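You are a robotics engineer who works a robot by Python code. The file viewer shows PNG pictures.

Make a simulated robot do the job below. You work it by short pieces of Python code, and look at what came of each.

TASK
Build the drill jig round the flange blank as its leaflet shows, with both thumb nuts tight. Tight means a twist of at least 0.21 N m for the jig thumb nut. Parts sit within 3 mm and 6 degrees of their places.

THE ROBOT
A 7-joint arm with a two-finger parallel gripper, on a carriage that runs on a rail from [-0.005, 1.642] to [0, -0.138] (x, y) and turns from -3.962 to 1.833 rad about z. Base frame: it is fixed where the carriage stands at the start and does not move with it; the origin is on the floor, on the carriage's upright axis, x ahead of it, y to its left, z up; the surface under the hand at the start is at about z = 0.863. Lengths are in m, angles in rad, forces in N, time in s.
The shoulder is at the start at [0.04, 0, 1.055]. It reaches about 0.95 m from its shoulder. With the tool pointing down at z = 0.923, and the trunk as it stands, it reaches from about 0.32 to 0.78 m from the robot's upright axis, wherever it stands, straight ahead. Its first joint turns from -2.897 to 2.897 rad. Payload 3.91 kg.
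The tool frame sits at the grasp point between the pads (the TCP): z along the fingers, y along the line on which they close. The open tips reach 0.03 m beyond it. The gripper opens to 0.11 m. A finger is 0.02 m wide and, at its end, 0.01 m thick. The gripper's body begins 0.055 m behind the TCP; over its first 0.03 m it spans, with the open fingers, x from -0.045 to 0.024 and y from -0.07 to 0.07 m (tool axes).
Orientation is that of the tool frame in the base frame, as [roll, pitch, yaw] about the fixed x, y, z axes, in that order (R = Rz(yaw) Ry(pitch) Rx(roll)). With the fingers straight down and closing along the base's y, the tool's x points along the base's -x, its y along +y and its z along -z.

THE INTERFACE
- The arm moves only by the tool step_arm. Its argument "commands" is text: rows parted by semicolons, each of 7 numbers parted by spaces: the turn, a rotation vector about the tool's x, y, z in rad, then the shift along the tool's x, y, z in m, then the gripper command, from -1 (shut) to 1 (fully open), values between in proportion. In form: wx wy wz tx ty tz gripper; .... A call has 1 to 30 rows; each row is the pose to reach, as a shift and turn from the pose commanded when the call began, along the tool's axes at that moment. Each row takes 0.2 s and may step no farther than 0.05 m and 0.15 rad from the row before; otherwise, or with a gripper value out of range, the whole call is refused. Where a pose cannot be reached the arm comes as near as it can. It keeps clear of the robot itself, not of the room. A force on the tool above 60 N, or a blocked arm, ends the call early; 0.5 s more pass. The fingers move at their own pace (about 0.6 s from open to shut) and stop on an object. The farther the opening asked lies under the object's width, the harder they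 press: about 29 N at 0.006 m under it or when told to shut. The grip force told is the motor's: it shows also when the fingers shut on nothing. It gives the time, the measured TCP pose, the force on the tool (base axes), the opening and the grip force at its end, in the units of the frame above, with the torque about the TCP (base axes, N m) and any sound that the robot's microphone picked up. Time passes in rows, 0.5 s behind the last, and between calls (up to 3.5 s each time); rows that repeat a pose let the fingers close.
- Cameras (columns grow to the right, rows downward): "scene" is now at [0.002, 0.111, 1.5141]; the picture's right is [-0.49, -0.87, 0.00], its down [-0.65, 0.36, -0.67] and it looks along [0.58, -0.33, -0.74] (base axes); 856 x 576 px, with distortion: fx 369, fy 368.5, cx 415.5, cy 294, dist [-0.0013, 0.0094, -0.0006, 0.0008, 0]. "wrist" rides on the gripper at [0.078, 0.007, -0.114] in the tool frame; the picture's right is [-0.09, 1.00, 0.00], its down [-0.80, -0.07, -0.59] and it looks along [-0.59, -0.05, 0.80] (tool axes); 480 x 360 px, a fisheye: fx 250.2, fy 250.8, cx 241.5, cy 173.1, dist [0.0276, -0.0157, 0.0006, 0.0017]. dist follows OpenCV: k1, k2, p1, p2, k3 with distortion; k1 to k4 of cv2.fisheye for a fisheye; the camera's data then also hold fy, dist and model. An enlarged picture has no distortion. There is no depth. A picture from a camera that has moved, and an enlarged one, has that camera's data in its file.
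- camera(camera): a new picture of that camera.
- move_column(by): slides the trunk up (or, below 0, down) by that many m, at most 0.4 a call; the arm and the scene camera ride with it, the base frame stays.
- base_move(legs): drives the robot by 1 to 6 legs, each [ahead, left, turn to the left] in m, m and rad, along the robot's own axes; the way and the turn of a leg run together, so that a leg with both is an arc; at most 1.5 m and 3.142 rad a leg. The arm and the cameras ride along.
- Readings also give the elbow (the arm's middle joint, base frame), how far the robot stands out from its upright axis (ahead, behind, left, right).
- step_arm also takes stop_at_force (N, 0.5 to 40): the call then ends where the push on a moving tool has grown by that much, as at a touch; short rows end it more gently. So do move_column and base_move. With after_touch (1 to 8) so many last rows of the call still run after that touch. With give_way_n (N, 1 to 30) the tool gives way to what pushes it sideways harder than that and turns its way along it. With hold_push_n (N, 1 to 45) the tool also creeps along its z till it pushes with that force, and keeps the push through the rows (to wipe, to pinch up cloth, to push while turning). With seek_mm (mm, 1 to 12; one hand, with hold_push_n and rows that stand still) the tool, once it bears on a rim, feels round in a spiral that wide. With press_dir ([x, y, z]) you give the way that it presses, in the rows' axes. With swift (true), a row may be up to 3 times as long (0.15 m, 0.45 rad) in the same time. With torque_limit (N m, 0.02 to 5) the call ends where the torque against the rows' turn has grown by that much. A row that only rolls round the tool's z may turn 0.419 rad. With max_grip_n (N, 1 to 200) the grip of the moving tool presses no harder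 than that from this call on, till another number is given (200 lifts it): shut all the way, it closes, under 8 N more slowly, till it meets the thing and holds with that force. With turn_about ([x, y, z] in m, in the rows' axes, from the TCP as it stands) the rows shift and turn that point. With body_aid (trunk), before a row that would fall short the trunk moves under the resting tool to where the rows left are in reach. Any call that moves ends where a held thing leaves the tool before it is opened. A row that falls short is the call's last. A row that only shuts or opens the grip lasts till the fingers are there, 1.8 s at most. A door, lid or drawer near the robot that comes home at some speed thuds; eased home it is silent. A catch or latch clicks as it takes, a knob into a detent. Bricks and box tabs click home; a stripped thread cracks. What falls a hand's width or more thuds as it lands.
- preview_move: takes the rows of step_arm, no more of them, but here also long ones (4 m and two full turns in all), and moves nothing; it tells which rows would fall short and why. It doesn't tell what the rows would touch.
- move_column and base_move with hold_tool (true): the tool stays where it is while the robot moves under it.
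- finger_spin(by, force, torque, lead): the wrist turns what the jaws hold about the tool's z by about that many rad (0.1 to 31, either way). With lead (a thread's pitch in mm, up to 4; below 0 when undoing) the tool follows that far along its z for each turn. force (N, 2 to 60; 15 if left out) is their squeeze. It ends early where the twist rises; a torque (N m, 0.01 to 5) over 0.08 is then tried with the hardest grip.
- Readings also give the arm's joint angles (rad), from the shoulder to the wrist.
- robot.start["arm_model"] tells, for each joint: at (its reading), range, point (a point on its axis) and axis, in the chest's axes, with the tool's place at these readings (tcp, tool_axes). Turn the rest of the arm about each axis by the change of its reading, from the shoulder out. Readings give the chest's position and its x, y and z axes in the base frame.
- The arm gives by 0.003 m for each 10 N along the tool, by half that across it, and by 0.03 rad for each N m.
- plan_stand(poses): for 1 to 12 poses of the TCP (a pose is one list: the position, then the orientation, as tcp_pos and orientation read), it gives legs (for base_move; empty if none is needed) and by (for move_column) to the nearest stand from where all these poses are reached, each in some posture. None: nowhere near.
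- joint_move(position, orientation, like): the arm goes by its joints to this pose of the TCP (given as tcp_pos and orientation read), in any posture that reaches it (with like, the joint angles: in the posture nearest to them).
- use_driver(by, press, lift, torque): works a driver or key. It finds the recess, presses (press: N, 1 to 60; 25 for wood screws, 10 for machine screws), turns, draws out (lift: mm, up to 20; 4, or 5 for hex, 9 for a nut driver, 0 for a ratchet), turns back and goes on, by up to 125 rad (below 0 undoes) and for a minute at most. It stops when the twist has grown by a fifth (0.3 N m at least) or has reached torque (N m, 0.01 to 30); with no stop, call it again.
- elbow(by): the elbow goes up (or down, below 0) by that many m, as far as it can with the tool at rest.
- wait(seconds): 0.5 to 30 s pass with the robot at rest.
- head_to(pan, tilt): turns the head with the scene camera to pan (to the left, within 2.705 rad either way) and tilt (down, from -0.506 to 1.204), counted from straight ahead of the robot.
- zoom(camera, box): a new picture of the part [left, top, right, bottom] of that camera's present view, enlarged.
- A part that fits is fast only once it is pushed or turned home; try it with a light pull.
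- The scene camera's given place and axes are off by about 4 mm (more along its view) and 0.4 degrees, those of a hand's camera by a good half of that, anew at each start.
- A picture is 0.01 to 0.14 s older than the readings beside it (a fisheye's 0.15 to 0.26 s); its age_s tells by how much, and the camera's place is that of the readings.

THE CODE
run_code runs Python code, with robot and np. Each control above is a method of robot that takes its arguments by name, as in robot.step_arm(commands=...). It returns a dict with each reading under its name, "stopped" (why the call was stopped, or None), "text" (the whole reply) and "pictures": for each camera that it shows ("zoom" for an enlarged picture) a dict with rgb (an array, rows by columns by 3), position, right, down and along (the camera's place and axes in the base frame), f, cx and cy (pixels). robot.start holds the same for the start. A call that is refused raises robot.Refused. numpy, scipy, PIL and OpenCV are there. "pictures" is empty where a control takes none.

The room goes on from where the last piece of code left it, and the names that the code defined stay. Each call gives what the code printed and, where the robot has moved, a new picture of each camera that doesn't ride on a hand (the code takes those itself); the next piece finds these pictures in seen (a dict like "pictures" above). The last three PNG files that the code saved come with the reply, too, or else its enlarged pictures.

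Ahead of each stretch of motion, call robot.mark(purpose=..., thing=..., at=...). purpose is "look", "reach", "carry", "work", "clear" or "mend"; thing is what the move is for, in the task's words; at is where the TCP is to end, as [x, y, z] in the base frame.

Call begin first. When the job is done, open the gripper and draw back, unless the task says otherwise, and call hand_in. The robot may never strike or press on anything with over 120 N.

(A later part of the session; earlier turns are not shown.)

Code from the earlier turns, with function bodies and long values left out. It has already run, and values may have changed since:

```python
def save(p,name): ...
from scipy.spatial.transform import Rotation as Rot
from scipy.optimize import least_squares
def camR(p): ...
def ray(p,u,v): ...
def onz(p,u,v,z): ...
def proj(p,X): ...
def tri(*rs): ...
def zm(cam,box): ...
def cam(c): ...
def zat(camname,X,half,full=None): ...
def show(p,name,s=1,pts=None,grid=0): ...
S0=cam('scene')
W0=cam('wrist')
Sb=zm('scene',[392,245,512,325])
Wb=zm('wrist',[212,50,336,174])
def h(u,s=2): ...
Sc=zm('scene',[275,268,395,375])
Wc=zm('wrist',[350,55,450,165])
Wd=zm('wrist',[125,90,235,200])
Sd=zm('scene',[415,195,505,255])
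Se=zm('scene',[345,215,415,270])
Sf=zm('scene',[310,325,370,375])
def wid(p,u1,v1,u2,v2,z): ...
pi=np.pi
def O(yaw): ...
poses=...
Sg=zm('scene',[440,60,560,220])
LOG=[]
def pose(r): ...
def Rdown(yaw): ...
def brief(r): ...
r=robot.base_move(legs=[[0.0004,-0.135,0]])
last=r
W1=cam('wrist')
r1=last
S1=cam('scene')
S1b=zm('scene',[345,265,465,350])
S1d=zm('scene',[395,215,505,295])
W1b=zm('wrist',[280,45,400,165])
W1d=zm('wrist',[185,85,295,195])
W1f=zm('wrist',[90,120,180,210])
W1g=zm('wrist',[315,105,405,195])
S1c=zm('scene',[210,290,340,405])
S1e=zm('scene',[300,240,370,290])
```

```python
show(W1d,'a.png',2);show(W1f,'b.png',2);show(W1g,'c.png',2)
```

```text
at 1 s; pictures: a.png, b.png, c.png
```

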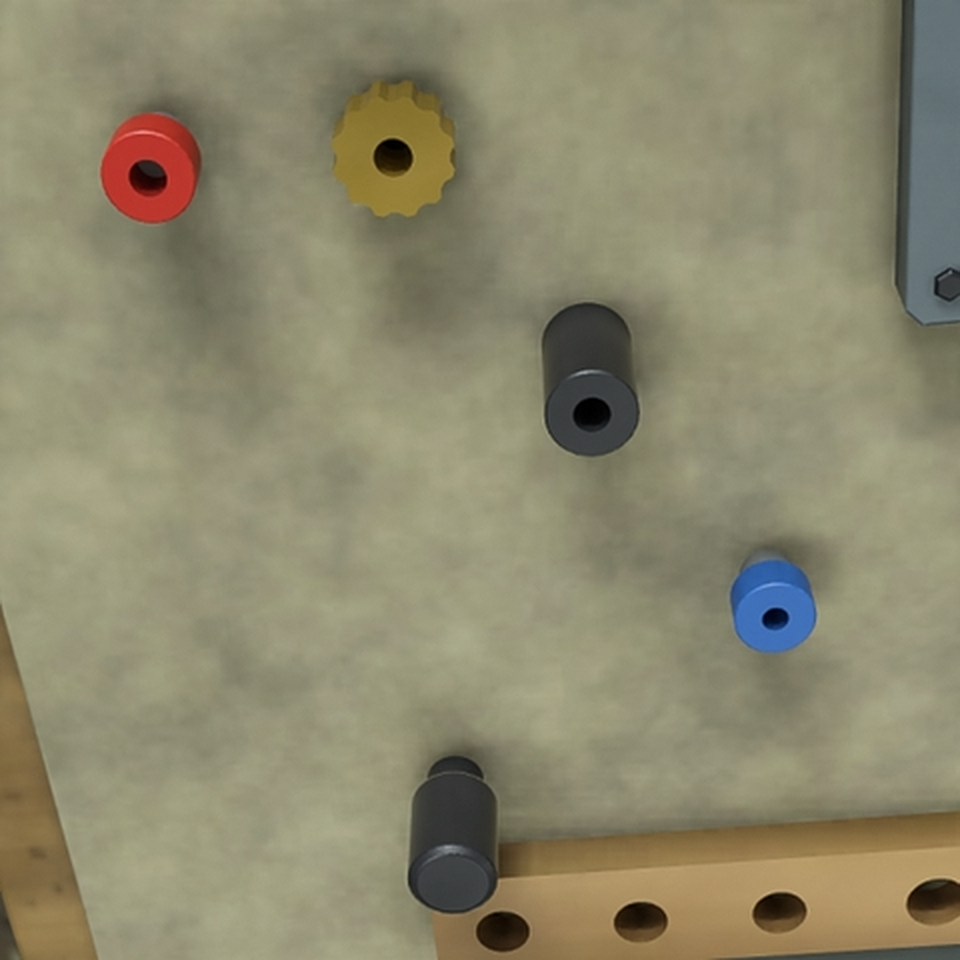

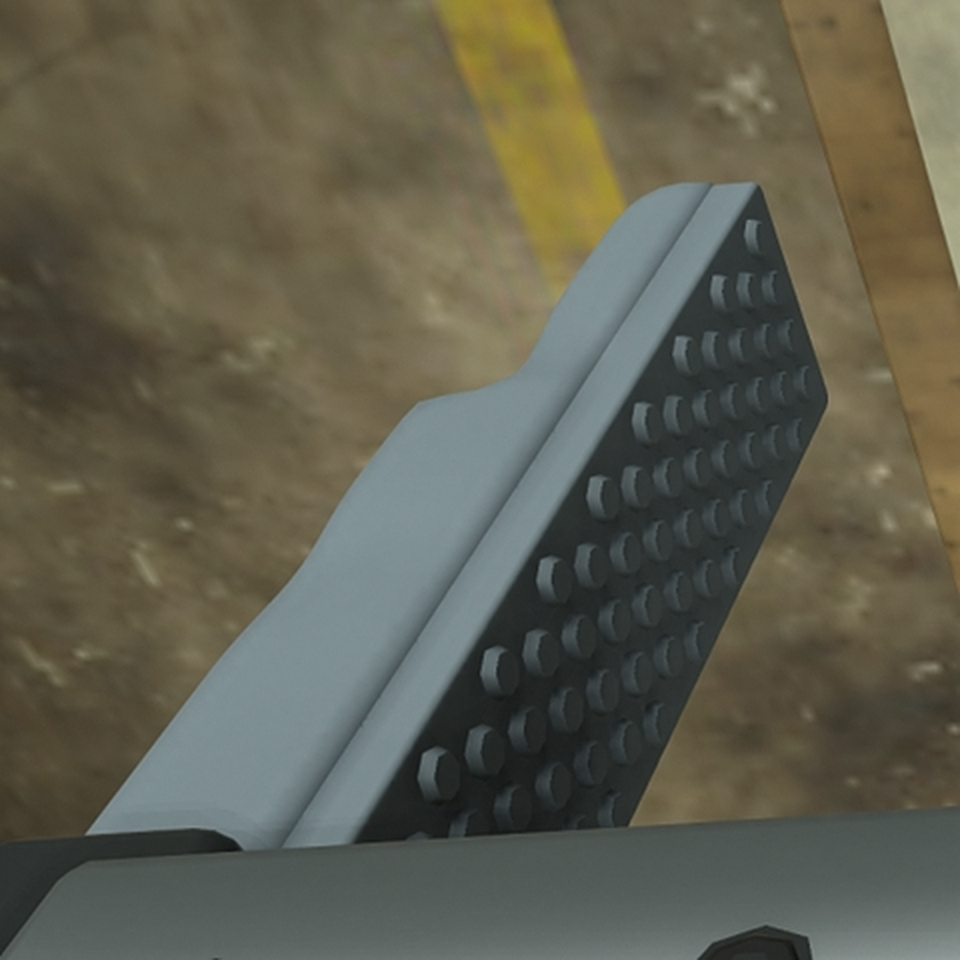

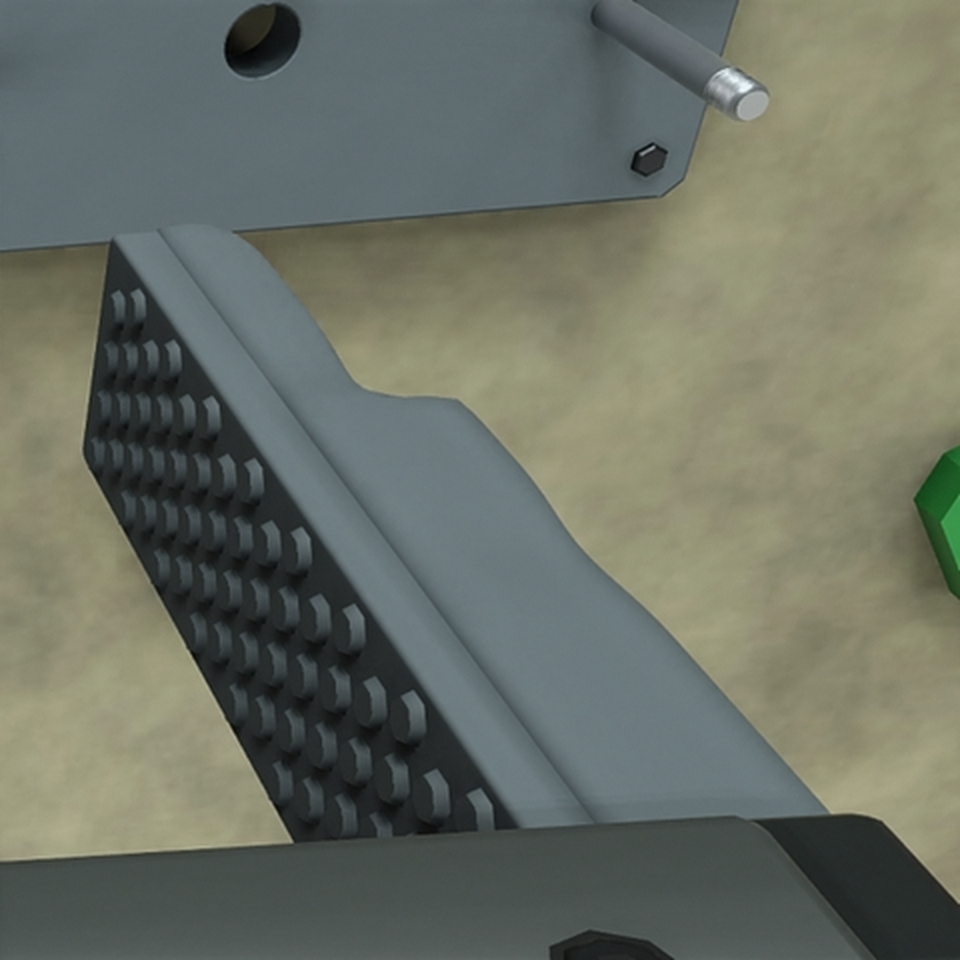

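```python
OBS=[] # (view, name, unit ray in camera axes, f)
VW={}
def addview(vid,p,r=None):
    v={'type':'w' if r is not None else 's','pos':np.array(p['position'],float),'R':Rot.from_matrix(camR(p))}
    if r is not None: v['tp'],v['tR']=pose(r)
    VW[vid]=v
def ob(vid,p,s,sig=0.6,**kw):
    for k,(u,v) in kw.items():
        u,v=h(u,s),h(v,s)
        d=np.array([(u-p['cx'])/p['f'],(v-p['cy'])/p['f'],1.]); 
        OBS.append((vid,k,d/np.linalg.norm(d),sig/p['f']*d[2]/np.linalg.norm(d)))
addview('S0',S0);addview('S1',S1);addview('W0',W0,robot.start);addview('W1',W1,r1)
ob('S0',Sb,1,1,hole=(425,320),studL=(229,278),studR=(633,112),dowel=(477,350),b1=(123,351),b2=(235,500),b3=(594,155),yel=(321,177),nut1=(226,99))
ob('W0',Wb,2,hole=(458.5,436),studL=(801,495),studR=(173,549),dowel=(461.5,341),b1=(797,535),b2=(827,267),b3=(129,591),b4=(95,335),yel=(458.5,677),nut1=(472,830),blue=(28,858))
ob('S0',Sc,1,1,flhub=(452,420),flhole=(481.5,498.5),pl1=(227.5,320.5),pla=(340,246.5),plb=(277,218),plc=(384,149.5),pl2=(447,81))
ob('W0',Wc,2,flhub=(480,402),flhole=(491,297),pl1=(517,654),pla=(359,700),plb=(382,760),plc=(233,803))
ob('S0',Sd,1,1,pin=(660.5,163),blue=(523,436),r1=(534,181.5),r2=(425,220.5),r3=(313.5,260.5),r4=(184.5,306.5))
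ob('W0',Wd,2,pin=(509,860),blue=(788,619),red=(137,215),nut2=(369,197),sp2=(569,432),r1=(594,905),r2=(721,896.5),r3=(848,888))
ob('S0',Se,1,1,sp1=(377,265))
ob('S1',S1b,1,1,hole=(413.5,309),studL=(188,279),studR=(615,104),dowel=(455.5,343),b1=(108,342),b2=(201,498.5),b4=(710,271.5),yel=(323,161.5),nut1=(241.5,78))
ob('S1',S1d,1,1,pin=(392,80),blue=(269,301),sp2=(482,346.5),nut2=(669.5,451.5),r1=(305,91),r2=(215,123),r3=(123.5,155.5),studR=(303.5,469.5))
ob('W1',W1b,2,hole=(408,498),studL=(765,545),studR=(203,594),dowel=(438,413),b1=(691,586),b2=(761,348),b3=(96,636),b4=(106,409))
ob('W1',W1d,2,red=(148,177),nut2=(393,157),sp2=(591.5,414),blue=(775,618.5),pin=(452.5,881),r1=(502.5,931),r2=(641,922),r3=(779.5,912))
FING=[]
def fob(p,s,pt,u,v):
    u,v=h(u,s),h(v,s); d=np.array([(u-p['cx'])/p['f'],(v-p['cy'])/p['f'],1.]); FING.append((pt,d/np.linalg.norm(d)))
fob(W1f,2,(1,-1),758,182);fob(W1f,2,(-1,-1),829,400);fob(W1g,2,(1,1),111,237);fob(W1g,2,(-1,1),83,451)
def nominal():
    ts=[];Rs=[]
    for v in VW.values():
        if v['type']=='w': ts.append(v['tR'].inv().apply(v['pos']-v['tp'])); Rs.append((v['tR'].inv()*v['R']).as_quat())
    return np.mean(ts,0),Rot.from_quat(Rs).mean(),np.array(ts)
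tc0,Rc0,ts=nominal(); print(tc0,Rc0.as_matrix().T,ts)
for pt,d in FING:
    dd=Rc0.apply(d); print(pt,tc0+dd*(0.03-tc0[2])/dd[2])
show(S1c,'a.png');show(S1e,'b.png')
```

```text
[ 0.0765  0.0069 -0.1146] [[-0.0898  0.996  -0.0007]
 [-0.802  -0.0728 -0.5928]
 [-0.5905 -0.0527  0.8053]] [[ 0.0755  0.007  -0.1147]
 [ 0.0776  0.0068 -0.1146]]
(1, -1) [ 0.0101 -0.054   0.03  ]
(-1, -1) [-0.0089 -0.054   0.03  ]
(1, 1) [0.0095 0.056  0.03  ]
(-1, 1) [-0.0091  0.056   0.03  ]
at 1 s; pictures: a.png, b.png
```

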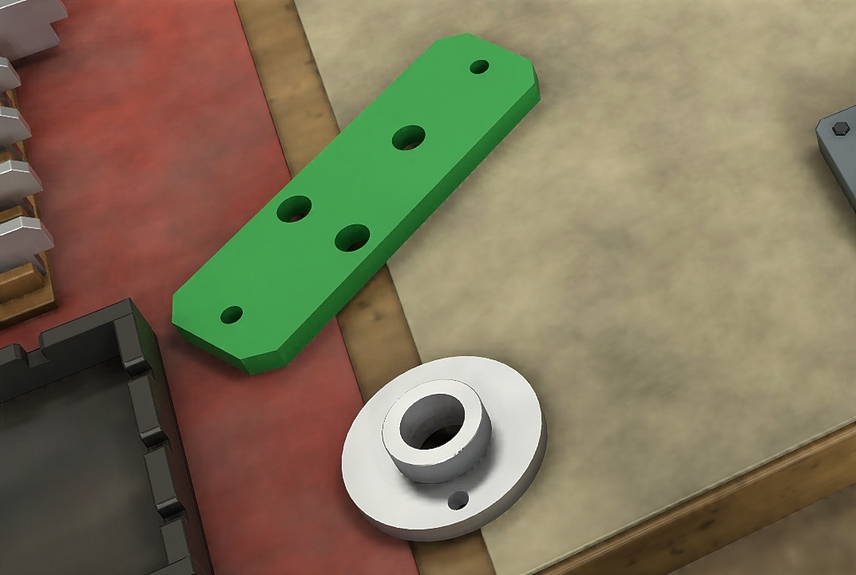

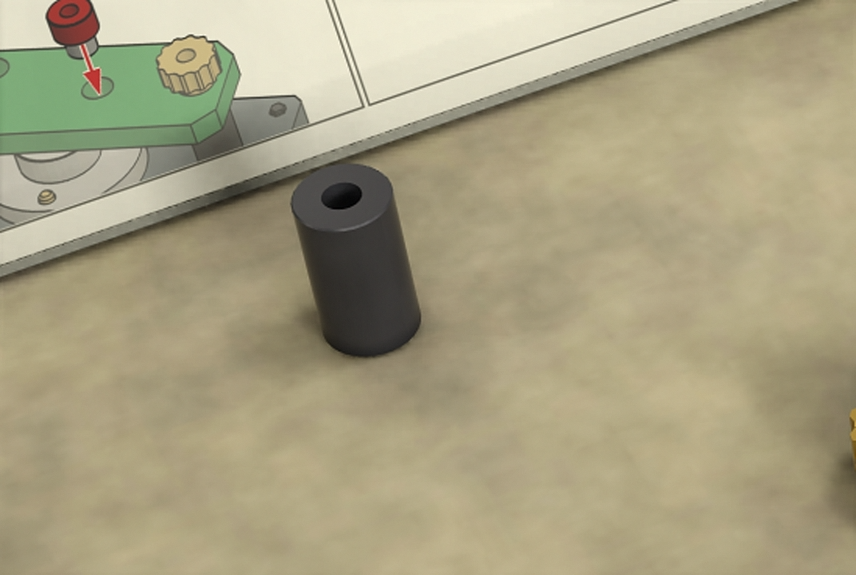

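```python
ob('S1',S1c,1,1,flhub=(432.5,421.5),flhole=(458,500),pl1=(231.5,314.5),pla=(352,238),plb=(294,209),plc=(408.5,137.5),pl2=(479.5,66.5))
ob('S1',S1e,1,1,sp1=(342,195.5))
LEVEL=[('b1','b2'),('b1','b3'),('b1','b4'),('studL','studR'),('pl1','pl2'),('pl1','pla'),('pl1','plb'),('pl1','plc'),('r1','r2'),('r1','r3'),('sp1','sp2'),('nut1','nut2'),('yel','blue'),('yel','red')]
DIST=[('studL','studR',0.150),('pl1','pl2',0.150)]
def BA(verbose=True):
    global PT,tc,Rc,TOOL,SC
    tc0,Rc0,_=nominal()
    cnt={}
    for o in OBS: cnt.setdefault(o[1],set()).add(o[0])
    names=[k for k in cnt if len(cnt[k])>1]; obs=[o for o in OBS if o[1] in names]
    vids=list(VW); ni={k:i for i,k in enumerate(names)}; vi={k:i for i,k in enumerate(vids)}
    X0=np.array([tri(*[(VW[o[0]]['pos'],VW[o[0]]['R'].apply(o[2])) for o in obs if o[1]==k])[0] for k in names])
    nv=len(vids)
    ov=np.array([vi[o[0]] for o in obs]);on=np.array([ni[o[1]] for o in obs]);od=np.array([o[2] for o in obs]);osig=np.array([o[3] for o in obs])
    def unpack(x):
        w=x[:6];s=x[6:12];fg=x[12:15];d=x[15:15+6*nv].reshape(nv,6);X=X0+x[15+6*nv:].reshape(-1,3)
        tc=tc0+w[:3];Rc=Rc0*Rot.from_rotvec(w[3:])
        cams=[];tools={}
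        for i,k in enumerate(vids):
            v=VW[k]
            if v['type']=='w':
                tp=v['tp']+d[i,:3];tR=Rot.from_rotvec(d[i,3:])*v['tR'];tools[k]=(tp,tR)
                cams.append((tp+tR.apply(tc),tR*Rc))
            else: cams.append((v['pos']+v['R'].apply(s[:3])+d[i,:3],Rot.from_rotvec(d[i,3:])*v['R']*Rot.from_rotvec(s[3:])))
        return w,s,fg,d,X,tc,Rc,cams,tools
    def res(x):
        w,s,fg,d,X,tc,Rc,cams,tools=unpack(x)
        cp=np.array([c[0] for c in cams]);cR=np.array([c[1].as_matrix() for c in cams])
        c=np.einsum('ni,nij->nj',X[on]-cp[ov],cR[ov]);c/=np.linalg.norm(c,axis=1)[:,None]
        R=[((c-od)/osig[:,None]).ravel(),w[:3]/.002,w[3:]/.004,s[:3]/.004,s[3:]/.007]
        for i,k in enumerate(vids):
            v=VW[k]
            if v['type']=='w':
                tp,tR=tools[k]
                R+=[d[i,:3]/.0008,d[i,3:]/.002,(tp+tR.apply(tc0)-v['pos'])/.0008,(tR*Rc0*v['R'].inv()).as_rotvec()/.002]
            else: R+=[d[i,:3]/.0007,d[i,3:]/.001]
        for pt,dd in FING:
            q=Rc.inv().apply(np.array([pt[0]*(.0095+fg[0]),pt[1]*(.055+fg[1]),.03+fg[2]])-tc);R.append((q/np.linalg.norm(q)-dd)/.001)
        R.append(fg/[.001,.0005,.0007])
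        R.append([(X[ni[a],2]-X[ni[b],2])/.0002 for a,b in LEVEL if a in ni and b in ni])
        R.append([(np.linalg.norm(X[ni[a]]-X[ni[b]])-L)/.001 for a,b,L in DIST])
        return np.concatenate(R)
    sol=least_squares(res,np.zeros(15+6*nv+3*len(names)),x_scale=.001,loss='soft_l1',f_scale=2.)
    w,s,fg,d,X,tc,Rc,cams,TOOL=unpack(sol.x); PT=dict(zip(names,X)); SC=s
    for k,c in zip(vids,cams): VW[k]['fit']=c
    if verbose:
        rr=sol.fun[:3*len(obs)].reshape(-1,3); e=np.linalg.norm(rr,axis=1)
        print('rms',np.sqrt((e**2).mean()),'worst',[(obs[i][0],obs[i][1],round(e[i],1)) for i in np.argsort(-e)[:4]])
        print('wrist',w,'scene',s,'fg',fg)
        for i,k in enumerate(vids): print(k,d[i])
        for k in names: print(k,PT[k])
BA()
print(np.linalg.norm(PT['studL']-PT['studR']),np.linalg.norm(PT['pl1']-PT['pl2']))
```

```text
rms 0.46360368766602544 worst [('S0', 'studR', np.float64(1.1)), ('W0', 'pin', np.float64(1.1)), ('S0', 'dowel', np.float64(0.9)), ('W1', 'b2', np.float64(0.9))]
wrist [-0.0004 -0.0004 -0.0002  0.0007 -0.0026 -0.0031] scene [ 0.0025  0.0013  0.0011  0.0029 -0.0026  0.0012] fg [-0.0001  0.     -0.    ]
S0 [-0.0001 -0.0004  0.0003 -0.0002  0.0001 -0.    ]
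S1 [ 0.0001  0.0003 -0.0003  0.0002 -0.0002  0.    ]
W0 [ 0.0006  0.      0.0002 -0.0003 -0.0001  0.0003]
W1 [-0.0006 -0.     -0.0002  0.0001  0.0003 -0.0004]
hole [ 0.4738 -0.2513  0.8795]
studL [ 0.474  -0.1762  0.9377]
studR [ 0.4745 -0.3267  0.9377]
dowel [ 0.4452 -0.2517  0.892 ]
b1 [ 0.5097 -0.158   0.8804]
b2 [ 0.4382 -0.1583  0.8804]
b3 [ 0.5101 -0.3446  0.8804]
yel [ 0.5419 -0.2525  0.8867]
nut1 [ 0.5988 -0.2479  0.8798]
b4 [ 0.4389 -0.3447  0.8804]
blue [ 0.5933 -0.386   0.8866]
flhub [0.4471 0.0372 0.888 ]
flhole [0.4189 0.0389 0.8736]
pl1 [0.5455 0.0969 0.8753]
pla [0.5599 0.0447 0.8753]
plb [0.5875 0.0627 0.8753]
plc [0.6025 0.0099 0.8753]
pl2 [ 0.628  -0.0291  0.8753]
pin [ 0.6532 -0.4734  0.9096]
r1 [ 0.6982 -0.4642  0.8785]
r2 [ 0.6981 -0.4244  0.8785]
r3 [ 0.698  -0.3847  0.8785]
red [ 0.4667 -0.5225  0.8867]
nut2 [ 0.4694 -0.4689  0.8798]
sp2 [ 0.5254 -0.4288  0.9006]
sp1 [ 0.7013 -0.1622  0.9006]
0.15054157026843631 0.15051584305978277
at 1 s; pictures: none, as the robot has not moved
```

```python
CMD={'p':np.array([0.3860,-0.4370,1.2155]),'R':Rdown(0),'g':1.0}
def G(w): return float(np.clip(w/0.055-1,-1,1))
def rowstr(ps,Rs,gs):
    out=[]
    for p,R,g in zip(ps,Rs,gs):
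        w=(CMD['R'].inv()*R).as_rotvec(); t=CMD['R'].inv().apply(np.array(p)-CMD['p'])
        out.append(' '.join('%.5f'%x for x in [*w,*t,g]))
    return '; '.join(out)
def path(wps,rad=0.04):
    pts=[np.array(w,float) for w in wps]; out=[pts[0]]
    for i in range(1,len(pts)-1):
        a,b,c=pts[i-1:i+2]; la,lc=np.linalg.norm(b-a),np.linalg.norm(c-b)
        ra=min(rad,la*(.5 if i>1 else .7)); rc=min(rad,lc*(.5 if i<len(pts)-2 else .7))
        p0=b+(a-b)*ra/la; p2=b+(c-b)*rc/lc
        for t in np.linspace(0,1,15): out.append((1-t)**2*p0+2*t*(1-t)*b+t*t*p2)
    out.append(pts[-1]); out=np.array(out)
    s=np.r_[0,np.cumsum(np.linalg.norm(np.diff(out,axis=0),axis=1))]
    return out,s
def plan(wps,R=None,g=None,v=0.22,n=None,rad=0.04,gspan=(0.1,0.7),rspan=(0.1,0.9),hold=0):
    pts,s=path([CMD['p']]+list(wps),rad); L=s[-1]
    R=CMD['R'] if R is None else R; g=CMD['g'] if g is None else g
    rv=(CMD['R'].inv()*R).as_rotvec(); ang=np.linalg.norm(rv)
    sm=lambda t:(lambda t:t*t*(3-2*t))(np.clip(t,0,1))
    n=n or int(max(3,np.ceil(1.5*L/(v*.2)),np.ceil(1.5*ang/0.14/(rspan[1]-rspan[0]))))
    T=np.arange(1,n+1)/n; S=sm(T)*L
    ps=[np.array([np.interp(x,s,pts[:,k]) for k in range(3)]) for x in S]
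    Rs=[CMD['R']*Rot.from_rotvec(rv*sm((t-rspan[0])/(rspan[1]-rspan[0]))) for t in T]
    gs=[CMD['g']+(g-CMD['g'])*np.clip((t-gspan[0])/(gspan[1]-gspan[0]),0,1) for t in T]
    return ps+ps[-1:]*hold,Rs+Rs[-1:]*hold,gs+gs[-1:]*hold
def run(ps,Rs,gs,check=False,quiet=False,**kw):
    global last
    c=rowstr(ps,Rs,gs)
    if check: print(robot.preview_move(commands=c)['text']); return
    r=robot.step_arm(commands=c,**kw); last=r; LOG.append(r)
    if r['stopped'] or any(k in kw for k in('hold_push_n','give_way_n')):
        p,_=pose(r); CMD.update(p=p,R=Rs[-1],g=gs[-1])
    else: CMD.update(p=np.array(ps[-1]),R=Rs[-1],g=gs[-1])
    if not quiet: brief(r); print('  meas-cmd mm',(pose(r)[0]-np.array(ps[-1]))*1e3,'rot mrad',(pose(r)[1]*Rs[-1].inv()).as_rotvec()*1e3)
    return r
pin=PT['pin']
pl=plan([[pin[0],pin[1],1.02],[pin[0],pin[1],.96]],g=G(.05),rad=.1)
print(len(pl[0])); run(*pl,check=True)
```

```text
14
every row is in reach
at 1 s; pictures: scene
```

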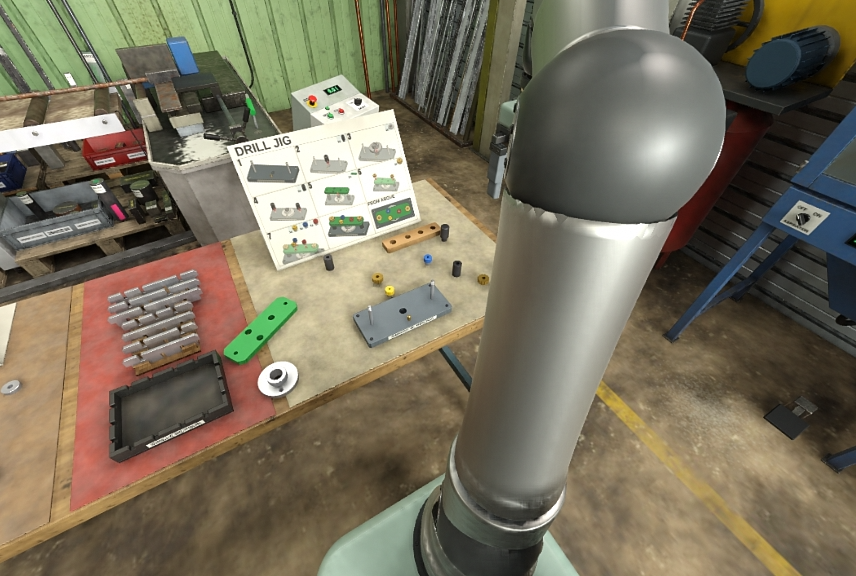

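```python
robot.mark(purpose='reach',thing='locating pin',at=[pin[0],pin[1],.92])
r2=run(*pl)
W2=cam('wrist'); show(W2,'a.png',2)
W2a=zm('wrist',[170,50,310,190]); show(W2a,'b.png',2)
S2=cam('scene'); S2a=zat('scene',[pin[0],pin[1],.92],35,S2); show(S2a,'c.png')
```

```text
{'t': 4.6, 'tcp_pos': [0.6543, -0.4761, 0.9623], 'orientation': [-3.139, 0.002, 3.141], 'ft_force': [0.4, 0.4, -0.2], 'moment': [0.0, 0.0, 0.01], 'width': 0.0504, 'finger_force': 0.0, 'stopped': None}
  > joints allow a turn about the tool's z of: [3.665, -2.618]
  meas-cmd mm [ 1.1064 -2.7217  2.3   ] rot mrad [-2.5932 -1.9992 -0.5952]
at 5 s; pictures: scene, a.png, b.png, c.png
```

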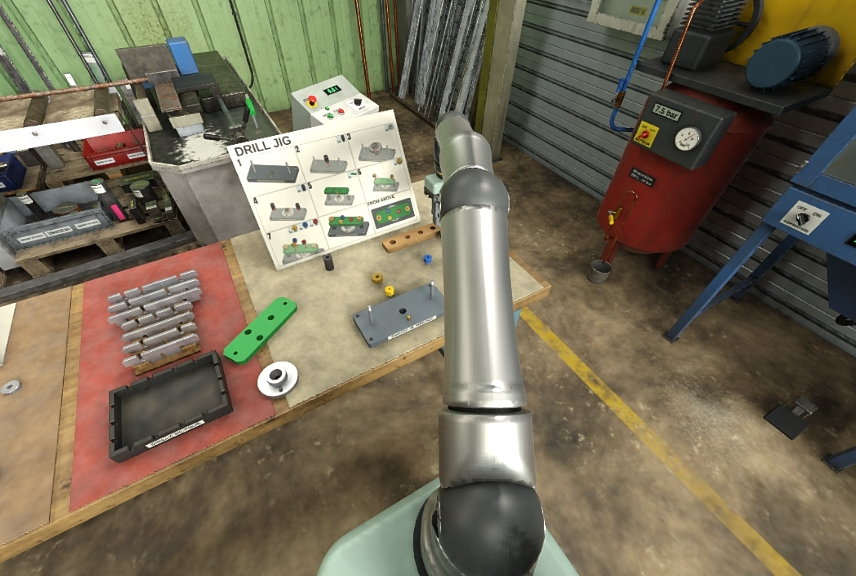

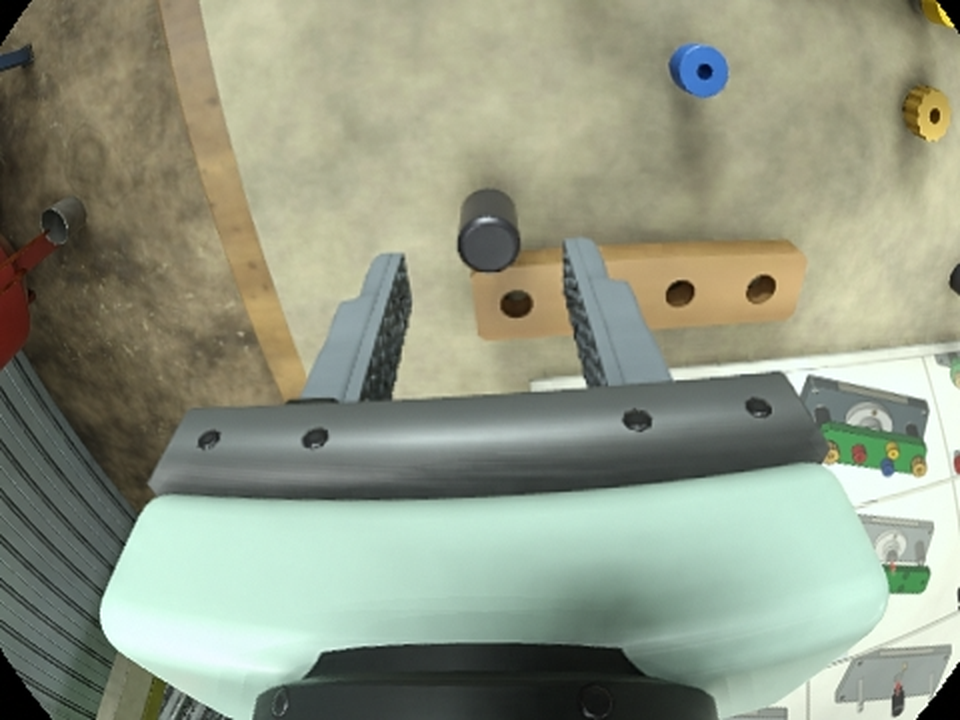

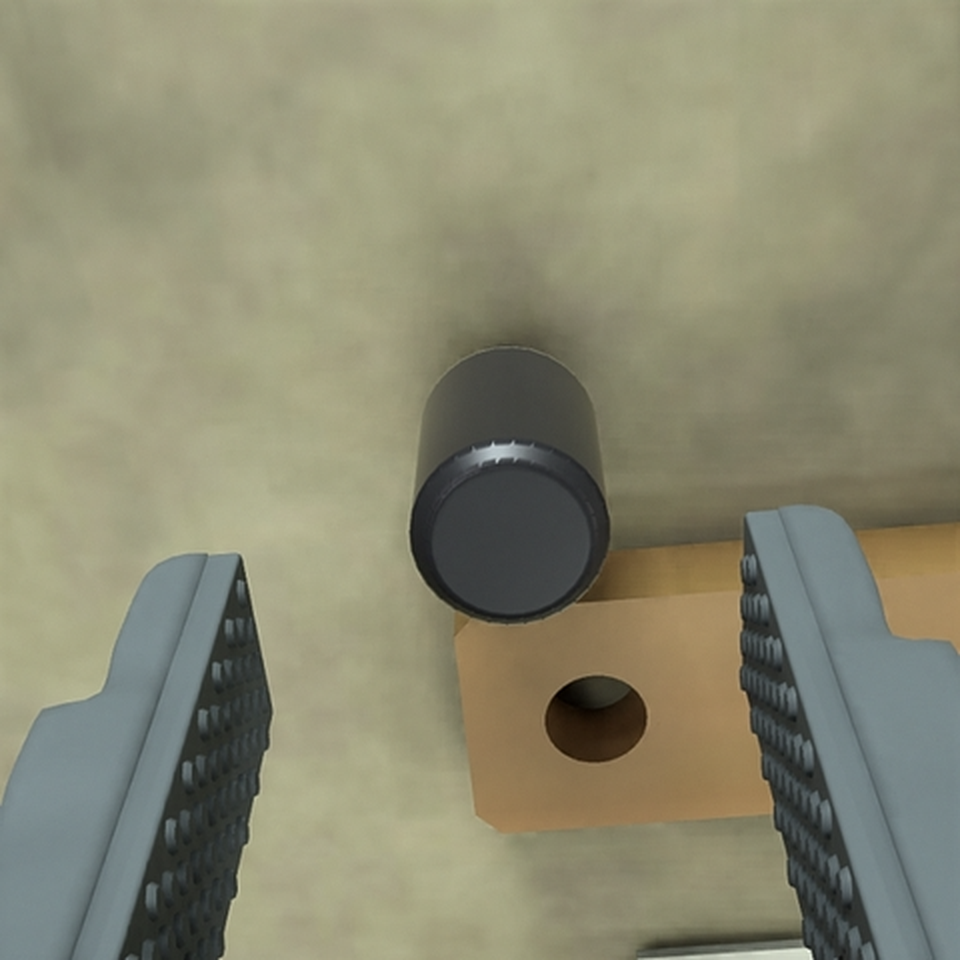

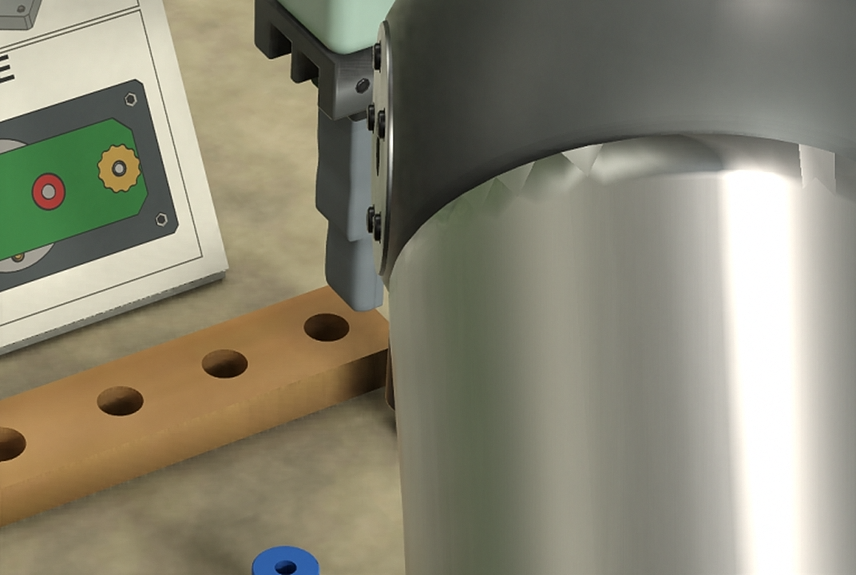

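```python
W2b=zm('wrist',[320,0,480,160]); show(W2b,'a.png',2)
print({k:v for k,v in W2.items() if k!='rgb'}); print(r2['text'])
am=robot.start['arm_model']
def fk(r):
    q=np.array(r['joint angles'])-np.array(am['at']); p=np.array(am['tcp']); R=np.array(am['tool_axes']).T
    for i in range(6,-1,-1):
        Q=Rot.from_rotvec(np.array(am['axis'][i])/np.linalg.norm(am['axis'][i])*q[i]); o=np.array(am['point'][i]); p=o+Q.apply(p-o); R=Q.as_matrix()@R
    return p+np.array([0.0003,-0.1312,1.055]),Rot.from_matrix(R)
print(fk(r1)[0],fk(r2)[0],fk(r2)[1].as_euler('xyz'),CMD['p'])
```

```text
{'position': array([ 0.5769, -0.4692,  1.0755]), 'right': array([ 0.0896,  0.996 , -0.0005]), 'down': array([ 0.8001, -0.0717,  0.5955]), 'along': array([ 0.593 , -0.0538, -0.8034]), 'f': 250.2, 'cx': 241.5, 'cy': 173.1, 'fy': 250.8, 'dist': array([ 0.0276, -0.0157,  0.0006,  0.0017]), 'model': 'fisheye', 'age_s': 0.233}
t: 4.6
tcp_pos: [0.6543, -0.4761, 0.9623]
orientation: [-3.139, 0.002, 3.141]
ft_force: [0.4, 0.4, -0.2]
moment: [0.0, 0.0, 0.01]
width: 0.0504
finger_force: 0.0
joint angles: [0.513, 1.03, 0.005, 0.791, -0.007, 1.319, -0.508]
elbow: [0.3452, -0.301, 1.2161]
joints allow a turn about the tool's z of: [3.665, -2.618]
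trunk travel left (down, up): [-0.5, 0.09]
robot x, y, heading: [-0.0008, -0.128, -0.001]
stands out: [0.706, 0.209, 1.984, 0.4]
chest position: [0.0004, -0.1307, 1.0561]
chest axes: [[1.0, 0.0, -0.0001], [0.0, 1.0, 0.0], [0.0001, 0.0, 1.0]]
head pan, tilt: [-0.511, 0.836]
[ 0.3858 -0.4365  1.2157] [ 0.6538 -0.4759  0.9608] [-3.1385  0.0003  3.1408] [ 0.6532 -0.4734  0.96  ]
at 5 s; pictures: a.png
```

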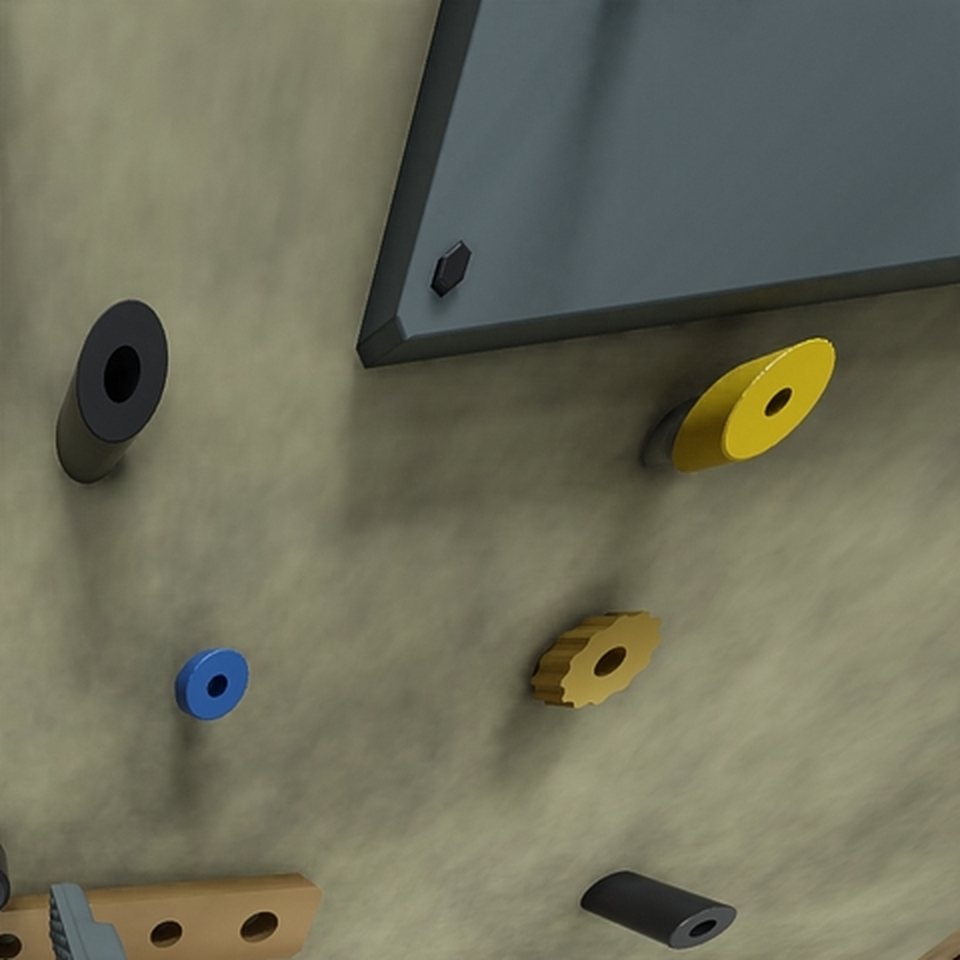

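```python
addview('W2',W2,r2)
ob('W2',W2a,2,1,pin=(511,540),r1=(596,718.5))
ob('W2',W2b,2,sp2=(122,374),blue=(217,685),yel=(778.5,402),nut1=(610,660.5),sp1=(704,927),r3=(166,934),r4=(260,927),b3=(454,267),r1=(7,945))
BA()
print(TOOL['W2'][0],TOOL['W2'][1].as_euler('xyz'))
def fitpic(p,vid):
    q=dict(p); c,R=VW[vid]['fit']; M=R.as_matrix(); q.update(position=c,right=M[:,0],down=M[:,1],along=M[:,2]); return q
def circ(c,r,z=None,n=90):
    a=np.linspace(0,2*pi,n,endpoint=False); return np.c_[c[0]+r*np.cos(a),c[1]+r*np.sin(a),np.full(n,c[2] if z is None else z)]
pin=PT['pin']
pts=np.vstack([circ(pin,.010),circ(pin,.012,pin[2]-.002),circ(pin,.012,.8755),circ(pin,.0078,.863)])
show(fitpic(W2a,'W2'),'a.png',2,pts)
im=show(fitpic(Sd,'S0'),'b.png',3,pts); im.crop((1700,350,2250,1000)).save('b.png')
```

```text
rms 0.4731232786444807 worst [('W0', 'pin', np.float64(1.2)), ('W2', 'r1', np.float64(1.1)), ('S0', 'studR', np.float64(1.1)), ('S0', 'dowel', np.float64(1.0))]
wrist [-0.0005 -0.0001 -0.0003 -0.0009 -0.0039 -0.0032] scene [ 0.0015  0.0029 -0.0005  0.0043 -0.0031  0.0013] fg [-0.0001 -0.     -0.    ]
S0 [-0.0001 -0.0002  0.0003 -0.      0.0001  0.0001]
S1 [ 0.0001  0.0002 -0.0003  0.0001 -0.0002 -0.0001]
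W0 [ 0.001   0.0002  0.0003 -0.0003 -0.0001  0.0005]
W1 [-0.0003 -0.0003  0.0001 -0.0007  0.0003 -0.0009]
W2 [-0.0006  0.0001 -0.0003  0.0005 -0.0003  0.0002]
hole [ 0.4759 -0.2511  0.8767]
studL [ 0.476  -0.1755  0.9353]
studR [ 0.4765 -0.3269  0.9353]
dowel [ 0.4471 -0.2515  0.8893]
b1 [ 0.512  -0.1573  0.8775]
b2 [ 0.4401 -0.1576  0.8775]
b3 [ 0.5126 -0.345   0.8775]
yel [ 0.5445 -0.2523  0.884 ]
nut1 [ 0.6018 -0.2478  0.8769]
b4 [ 0.4408 -0.3451  0.8775]
blue [ 0.5963 -0.3867  0.8839]
flhub [0.449  0.0391 0.8851]
flhole [0.4206 0.0408 0.8706]
pl1 [0.548  0.099  0.8725]
pla [0.5625 0.0466 0.8725]
plb [0.5903 0.0647 0.8725]
plc [0.6054 0.0116 0.8725]
pl2 [ 0.6309 -0.0275  0.8725]
pin [ 0.657  -0.4749  0.9068]
r1 [ 0.7021 -0.4655  0.8757]
r2 [ 0.702  -0.4254  0.8757]
r3 [ 0.7018 -0.3855  0.8757]
r4 [ 0.7013 -0.3403  0.8761]
red [ 0.4687 -0.5241  0.884 ]
nut2 [ 0.4715 -0.4701  0.8769]
sp2 [ 0.5278 -0.4298  0.898 ]
sp1 [ 0.7049 -0.1615  0.898 ]
[ 0.6537 -0.476   0.962 ] [-3.1395  0.0023  3.1412]
at 5 s; pictures: a.png, b.png
```

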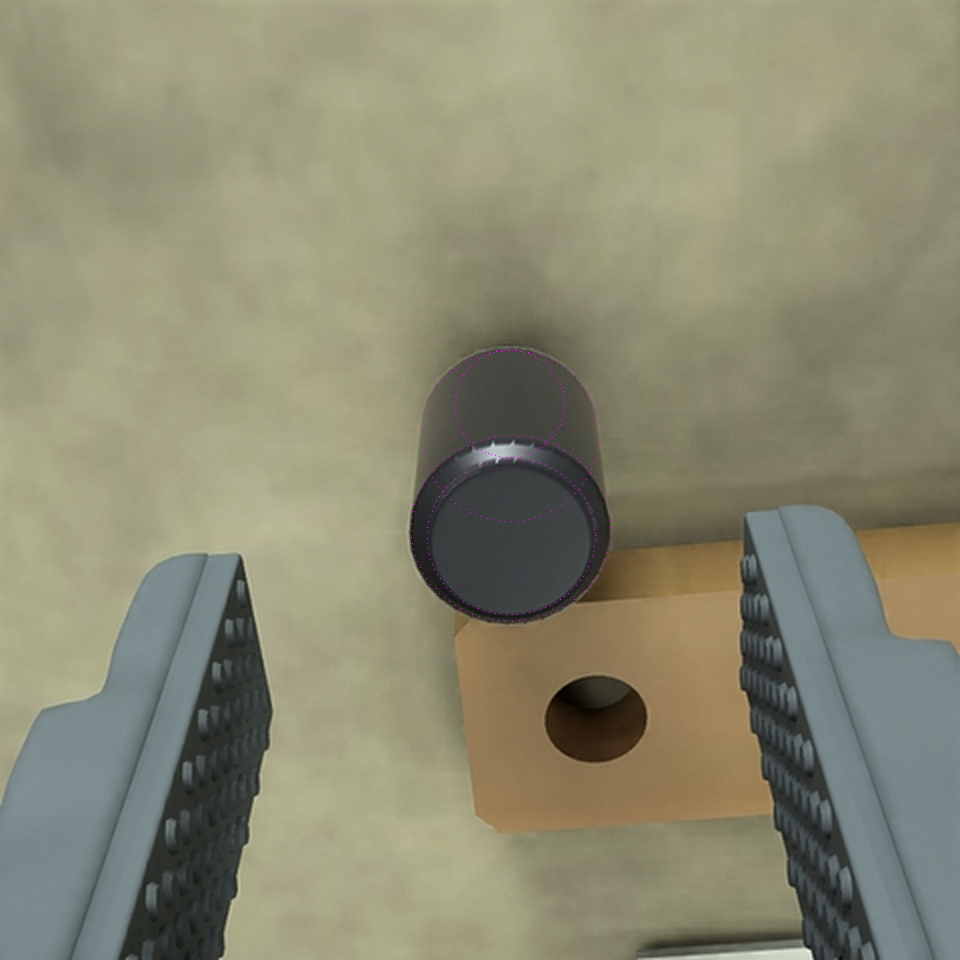

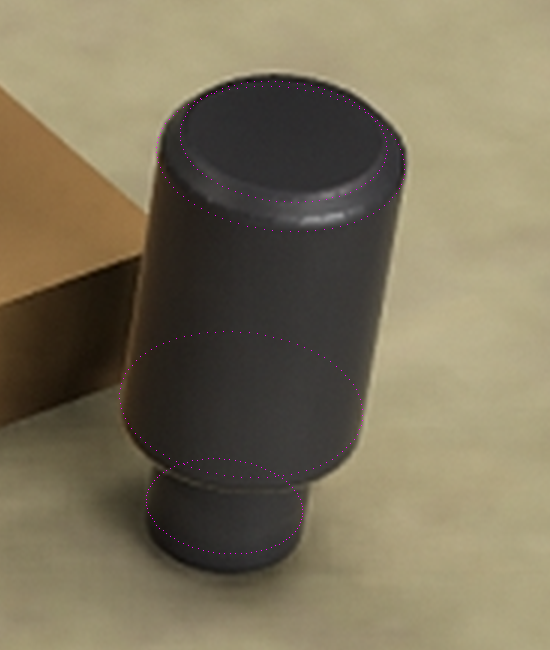

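```python
def addgrip(pl,g,n=1):
    ps,Rs,gs=pl; return ps+[ps[-1]]*n,Rs+[Rs[-1]]*n,gs+[g]*n
d=np.array([.0030,.0011,-.045]); c=CMD['p'].copy()
pl=plan([c+[d[0],d[1],-.015],c+d],v=.1,hold=1)
r3=run(*addgrip(pl,G(.015),2))
W3=cam('wrist'); W3a=zm('wrist',[190,90,300,200]); show(W3a,'a.png',2); print(fk(r3)[0],W3['position'])
```

```text
{'t': 6.4, 'tcp_pos': [0.6571, -0.4734, 0.9157], 'orientation': [-3.139, 0.002, 3.141], 'ft_force': [0.6, 0.3, -0.1], 'moment': [0.0, -0.05, -0.01], 'width': 0.0232, 'finger_force': 28.6, 'stopped': None}
  > mean force: [0.09, -0.19, -0.12]
  > joints allow a turn about the tool's z of: [3.84, -2.793]
  meas-cmd mm [ 0.9064 -1.1217  0.7   ] rot mrad [-2.5932 -1.9992 -0.5952]
[ 0.6568 -0.4734  0.9152] [ 0.581  -0.4656  1.0287]
at 6 s; pictures: scene, a.png
```

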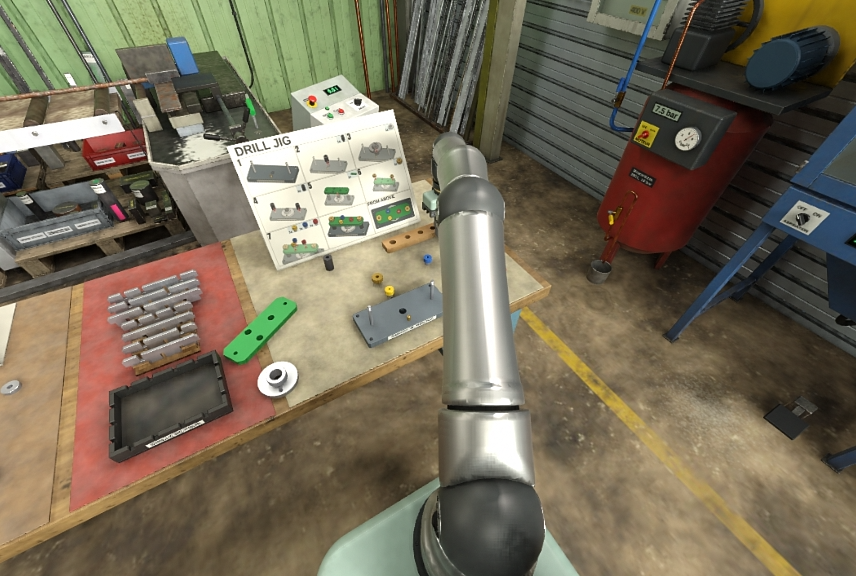

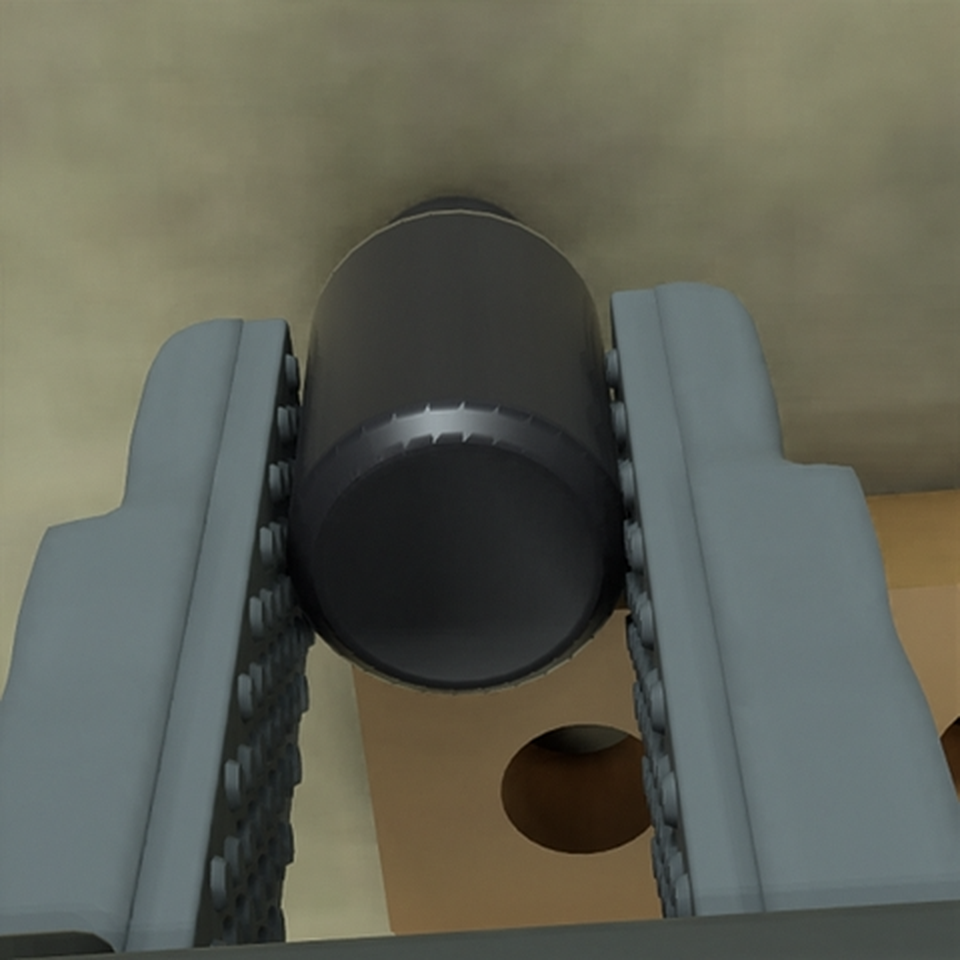

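```python
from scipy.ndimage import map_coordinates,gaussian_filter
FW=[(pt,d,0.1099) for pt,d in FING]
def fob2(p,s,pt,u,v,w):
    u,v=h(u,s),h(v,s); d=np.array([(u-p['cx'])/p['f'],(v-p['cy'])/p['f'],1.]); FW.append((pt,d/np.linalg.norm(d),w))
fob2(W3a,2,(1,-1),287,319,.0232);fob2(W3a,2,(1,1),611,292,.0232)
fob2(W2a,2,(1,-1),241,553,.0504);fob2(W2a,2,(-1,-1),272,713,.0504);fob2(W2a,2,(1,1),745,512,.0504)
tc0,Rc0,_=nominal()
def fr(x):
    t=tc0+x[:3];R=Rc0*Rot.from_rotvec(x[3:6]); out=[]
    for pt,dd,w in FW:
        q=R.inv().apply(np.array([pt[0]*(.0095+x[6]),pt[1]*(w/2+x[7]),.03])-t);out.append((q/np.linalg.norm(q)-dd)/.0006)
    return np.r_[np.ravel(out),x[:3]/.003,(x[3:6]-[-.0003,-.0033,-.0031])/.002]
s=least_squares(fr,np.zeros(8),x_scale=.001); print(s.x,np.abs(s.fun).max())
def toolpic(p):
    q=dict(p); M=Rc.as_matrix(); q.update(position=tc,right=M[:,0],down=M[:,1],along=M[:,2]); return q
def edgefit(p,model,x0,prior=None,rngs=(6,3,2),verbose=True):
    """model(x)-> list of polylines (n,3). fits them to picture edges"""
    im=p['rgb'].astype(float); im=np.stack([gaussian_filter(im[...,k],.7) for k in range(3)],-1); x=np.array(x0,float); H,W=im.shape[:2]
    for rng in rngs:
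        U=[proj(p,c) for c in model(x)]; T=np.vstack([np.gradient(u,axis=0) for u in U]); U=np.vstack(U)
        N=np.c_[-T[:,1],T[:,0]]; N/=np.linalg.norm(N,axis=1)[:,None]
        o=np.arange(-rng-.5,rng+.51,.25); Q=U[:,None]+N[:,None]*o[None,:,None]
        V=np.stack([map_coordinates(im[...,k],[Q[...,1],Q[...,0]],order=3,mode='nearest') for k in range(3)],-1)
        g=np.linalg.norm(V[:,4:]-V[:,:-4],axis=-1); oo=o[2:-2]; j=g.argmax(1); st=g.max(1)
        ok=(j>0)&(j<len(oo)-1)&(st>4)&(U[:,0]>2)&(U[:,0]<W-3)&(U[:,1]>2)&(U[:,1]<H-3)
        E=U+N*oo[j][:,None]
        def f(x):
            u=np.vstack([proj(p,c) for c in model(x)]); r=(((u-E)*N).sum(1))[ok]
            return np.r_[r,prior(x)] if prior else r
        sol=least_squares(f,x,x_scale=.001,loss='cauchy',f_scale=.5); x=sol.x
    if verbose: print('edgefit',x,'n',ok.sum(),'/',len(ok),'med',np.median(np.abs(sol.fun[:ok.sum()])).round(2))
    return x
def arc(c,r,a0=0,a1=360,n=60):
    a=np.radians(np.linspace(a0,a1,n)); return np.c_[c[0]+r*np.cos(a),c[1]+r*np.sin(a),np.full(n,c[2])]
tp=toolpic(W3a)
# tool frame: +x is toward the camera
m=lambda x:[arc([x[0],x[1],x[2]+.002],.012,120,240),arc([x[0],x[1],x[2]+.002],.012,-40,40),arc([x[0]+x[3],x[1],x[2]+.0335],.012,-55,55)]
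x=edgefit(tp,m,[0,0,.0084,0],prior=lambda x:[x[3]/.0002],rngs=(12,6,3,2))
show(tp,'a.png',2,np.vstack(m(x)+[arc([x[0],x[1],x[2]+.0465],.0075,-55,55)]))
```

```text
[ 0.0005 -0.0003 -0.0023 -0.0003 -0.0028 -0.0032  0.0001  0.0008] 1.8453176066563863
edgefit [-0.0034 -0.0004  0.0132  0.0016] n 155 / 180 med 0.32
at 6 s; pictures: a.png
```

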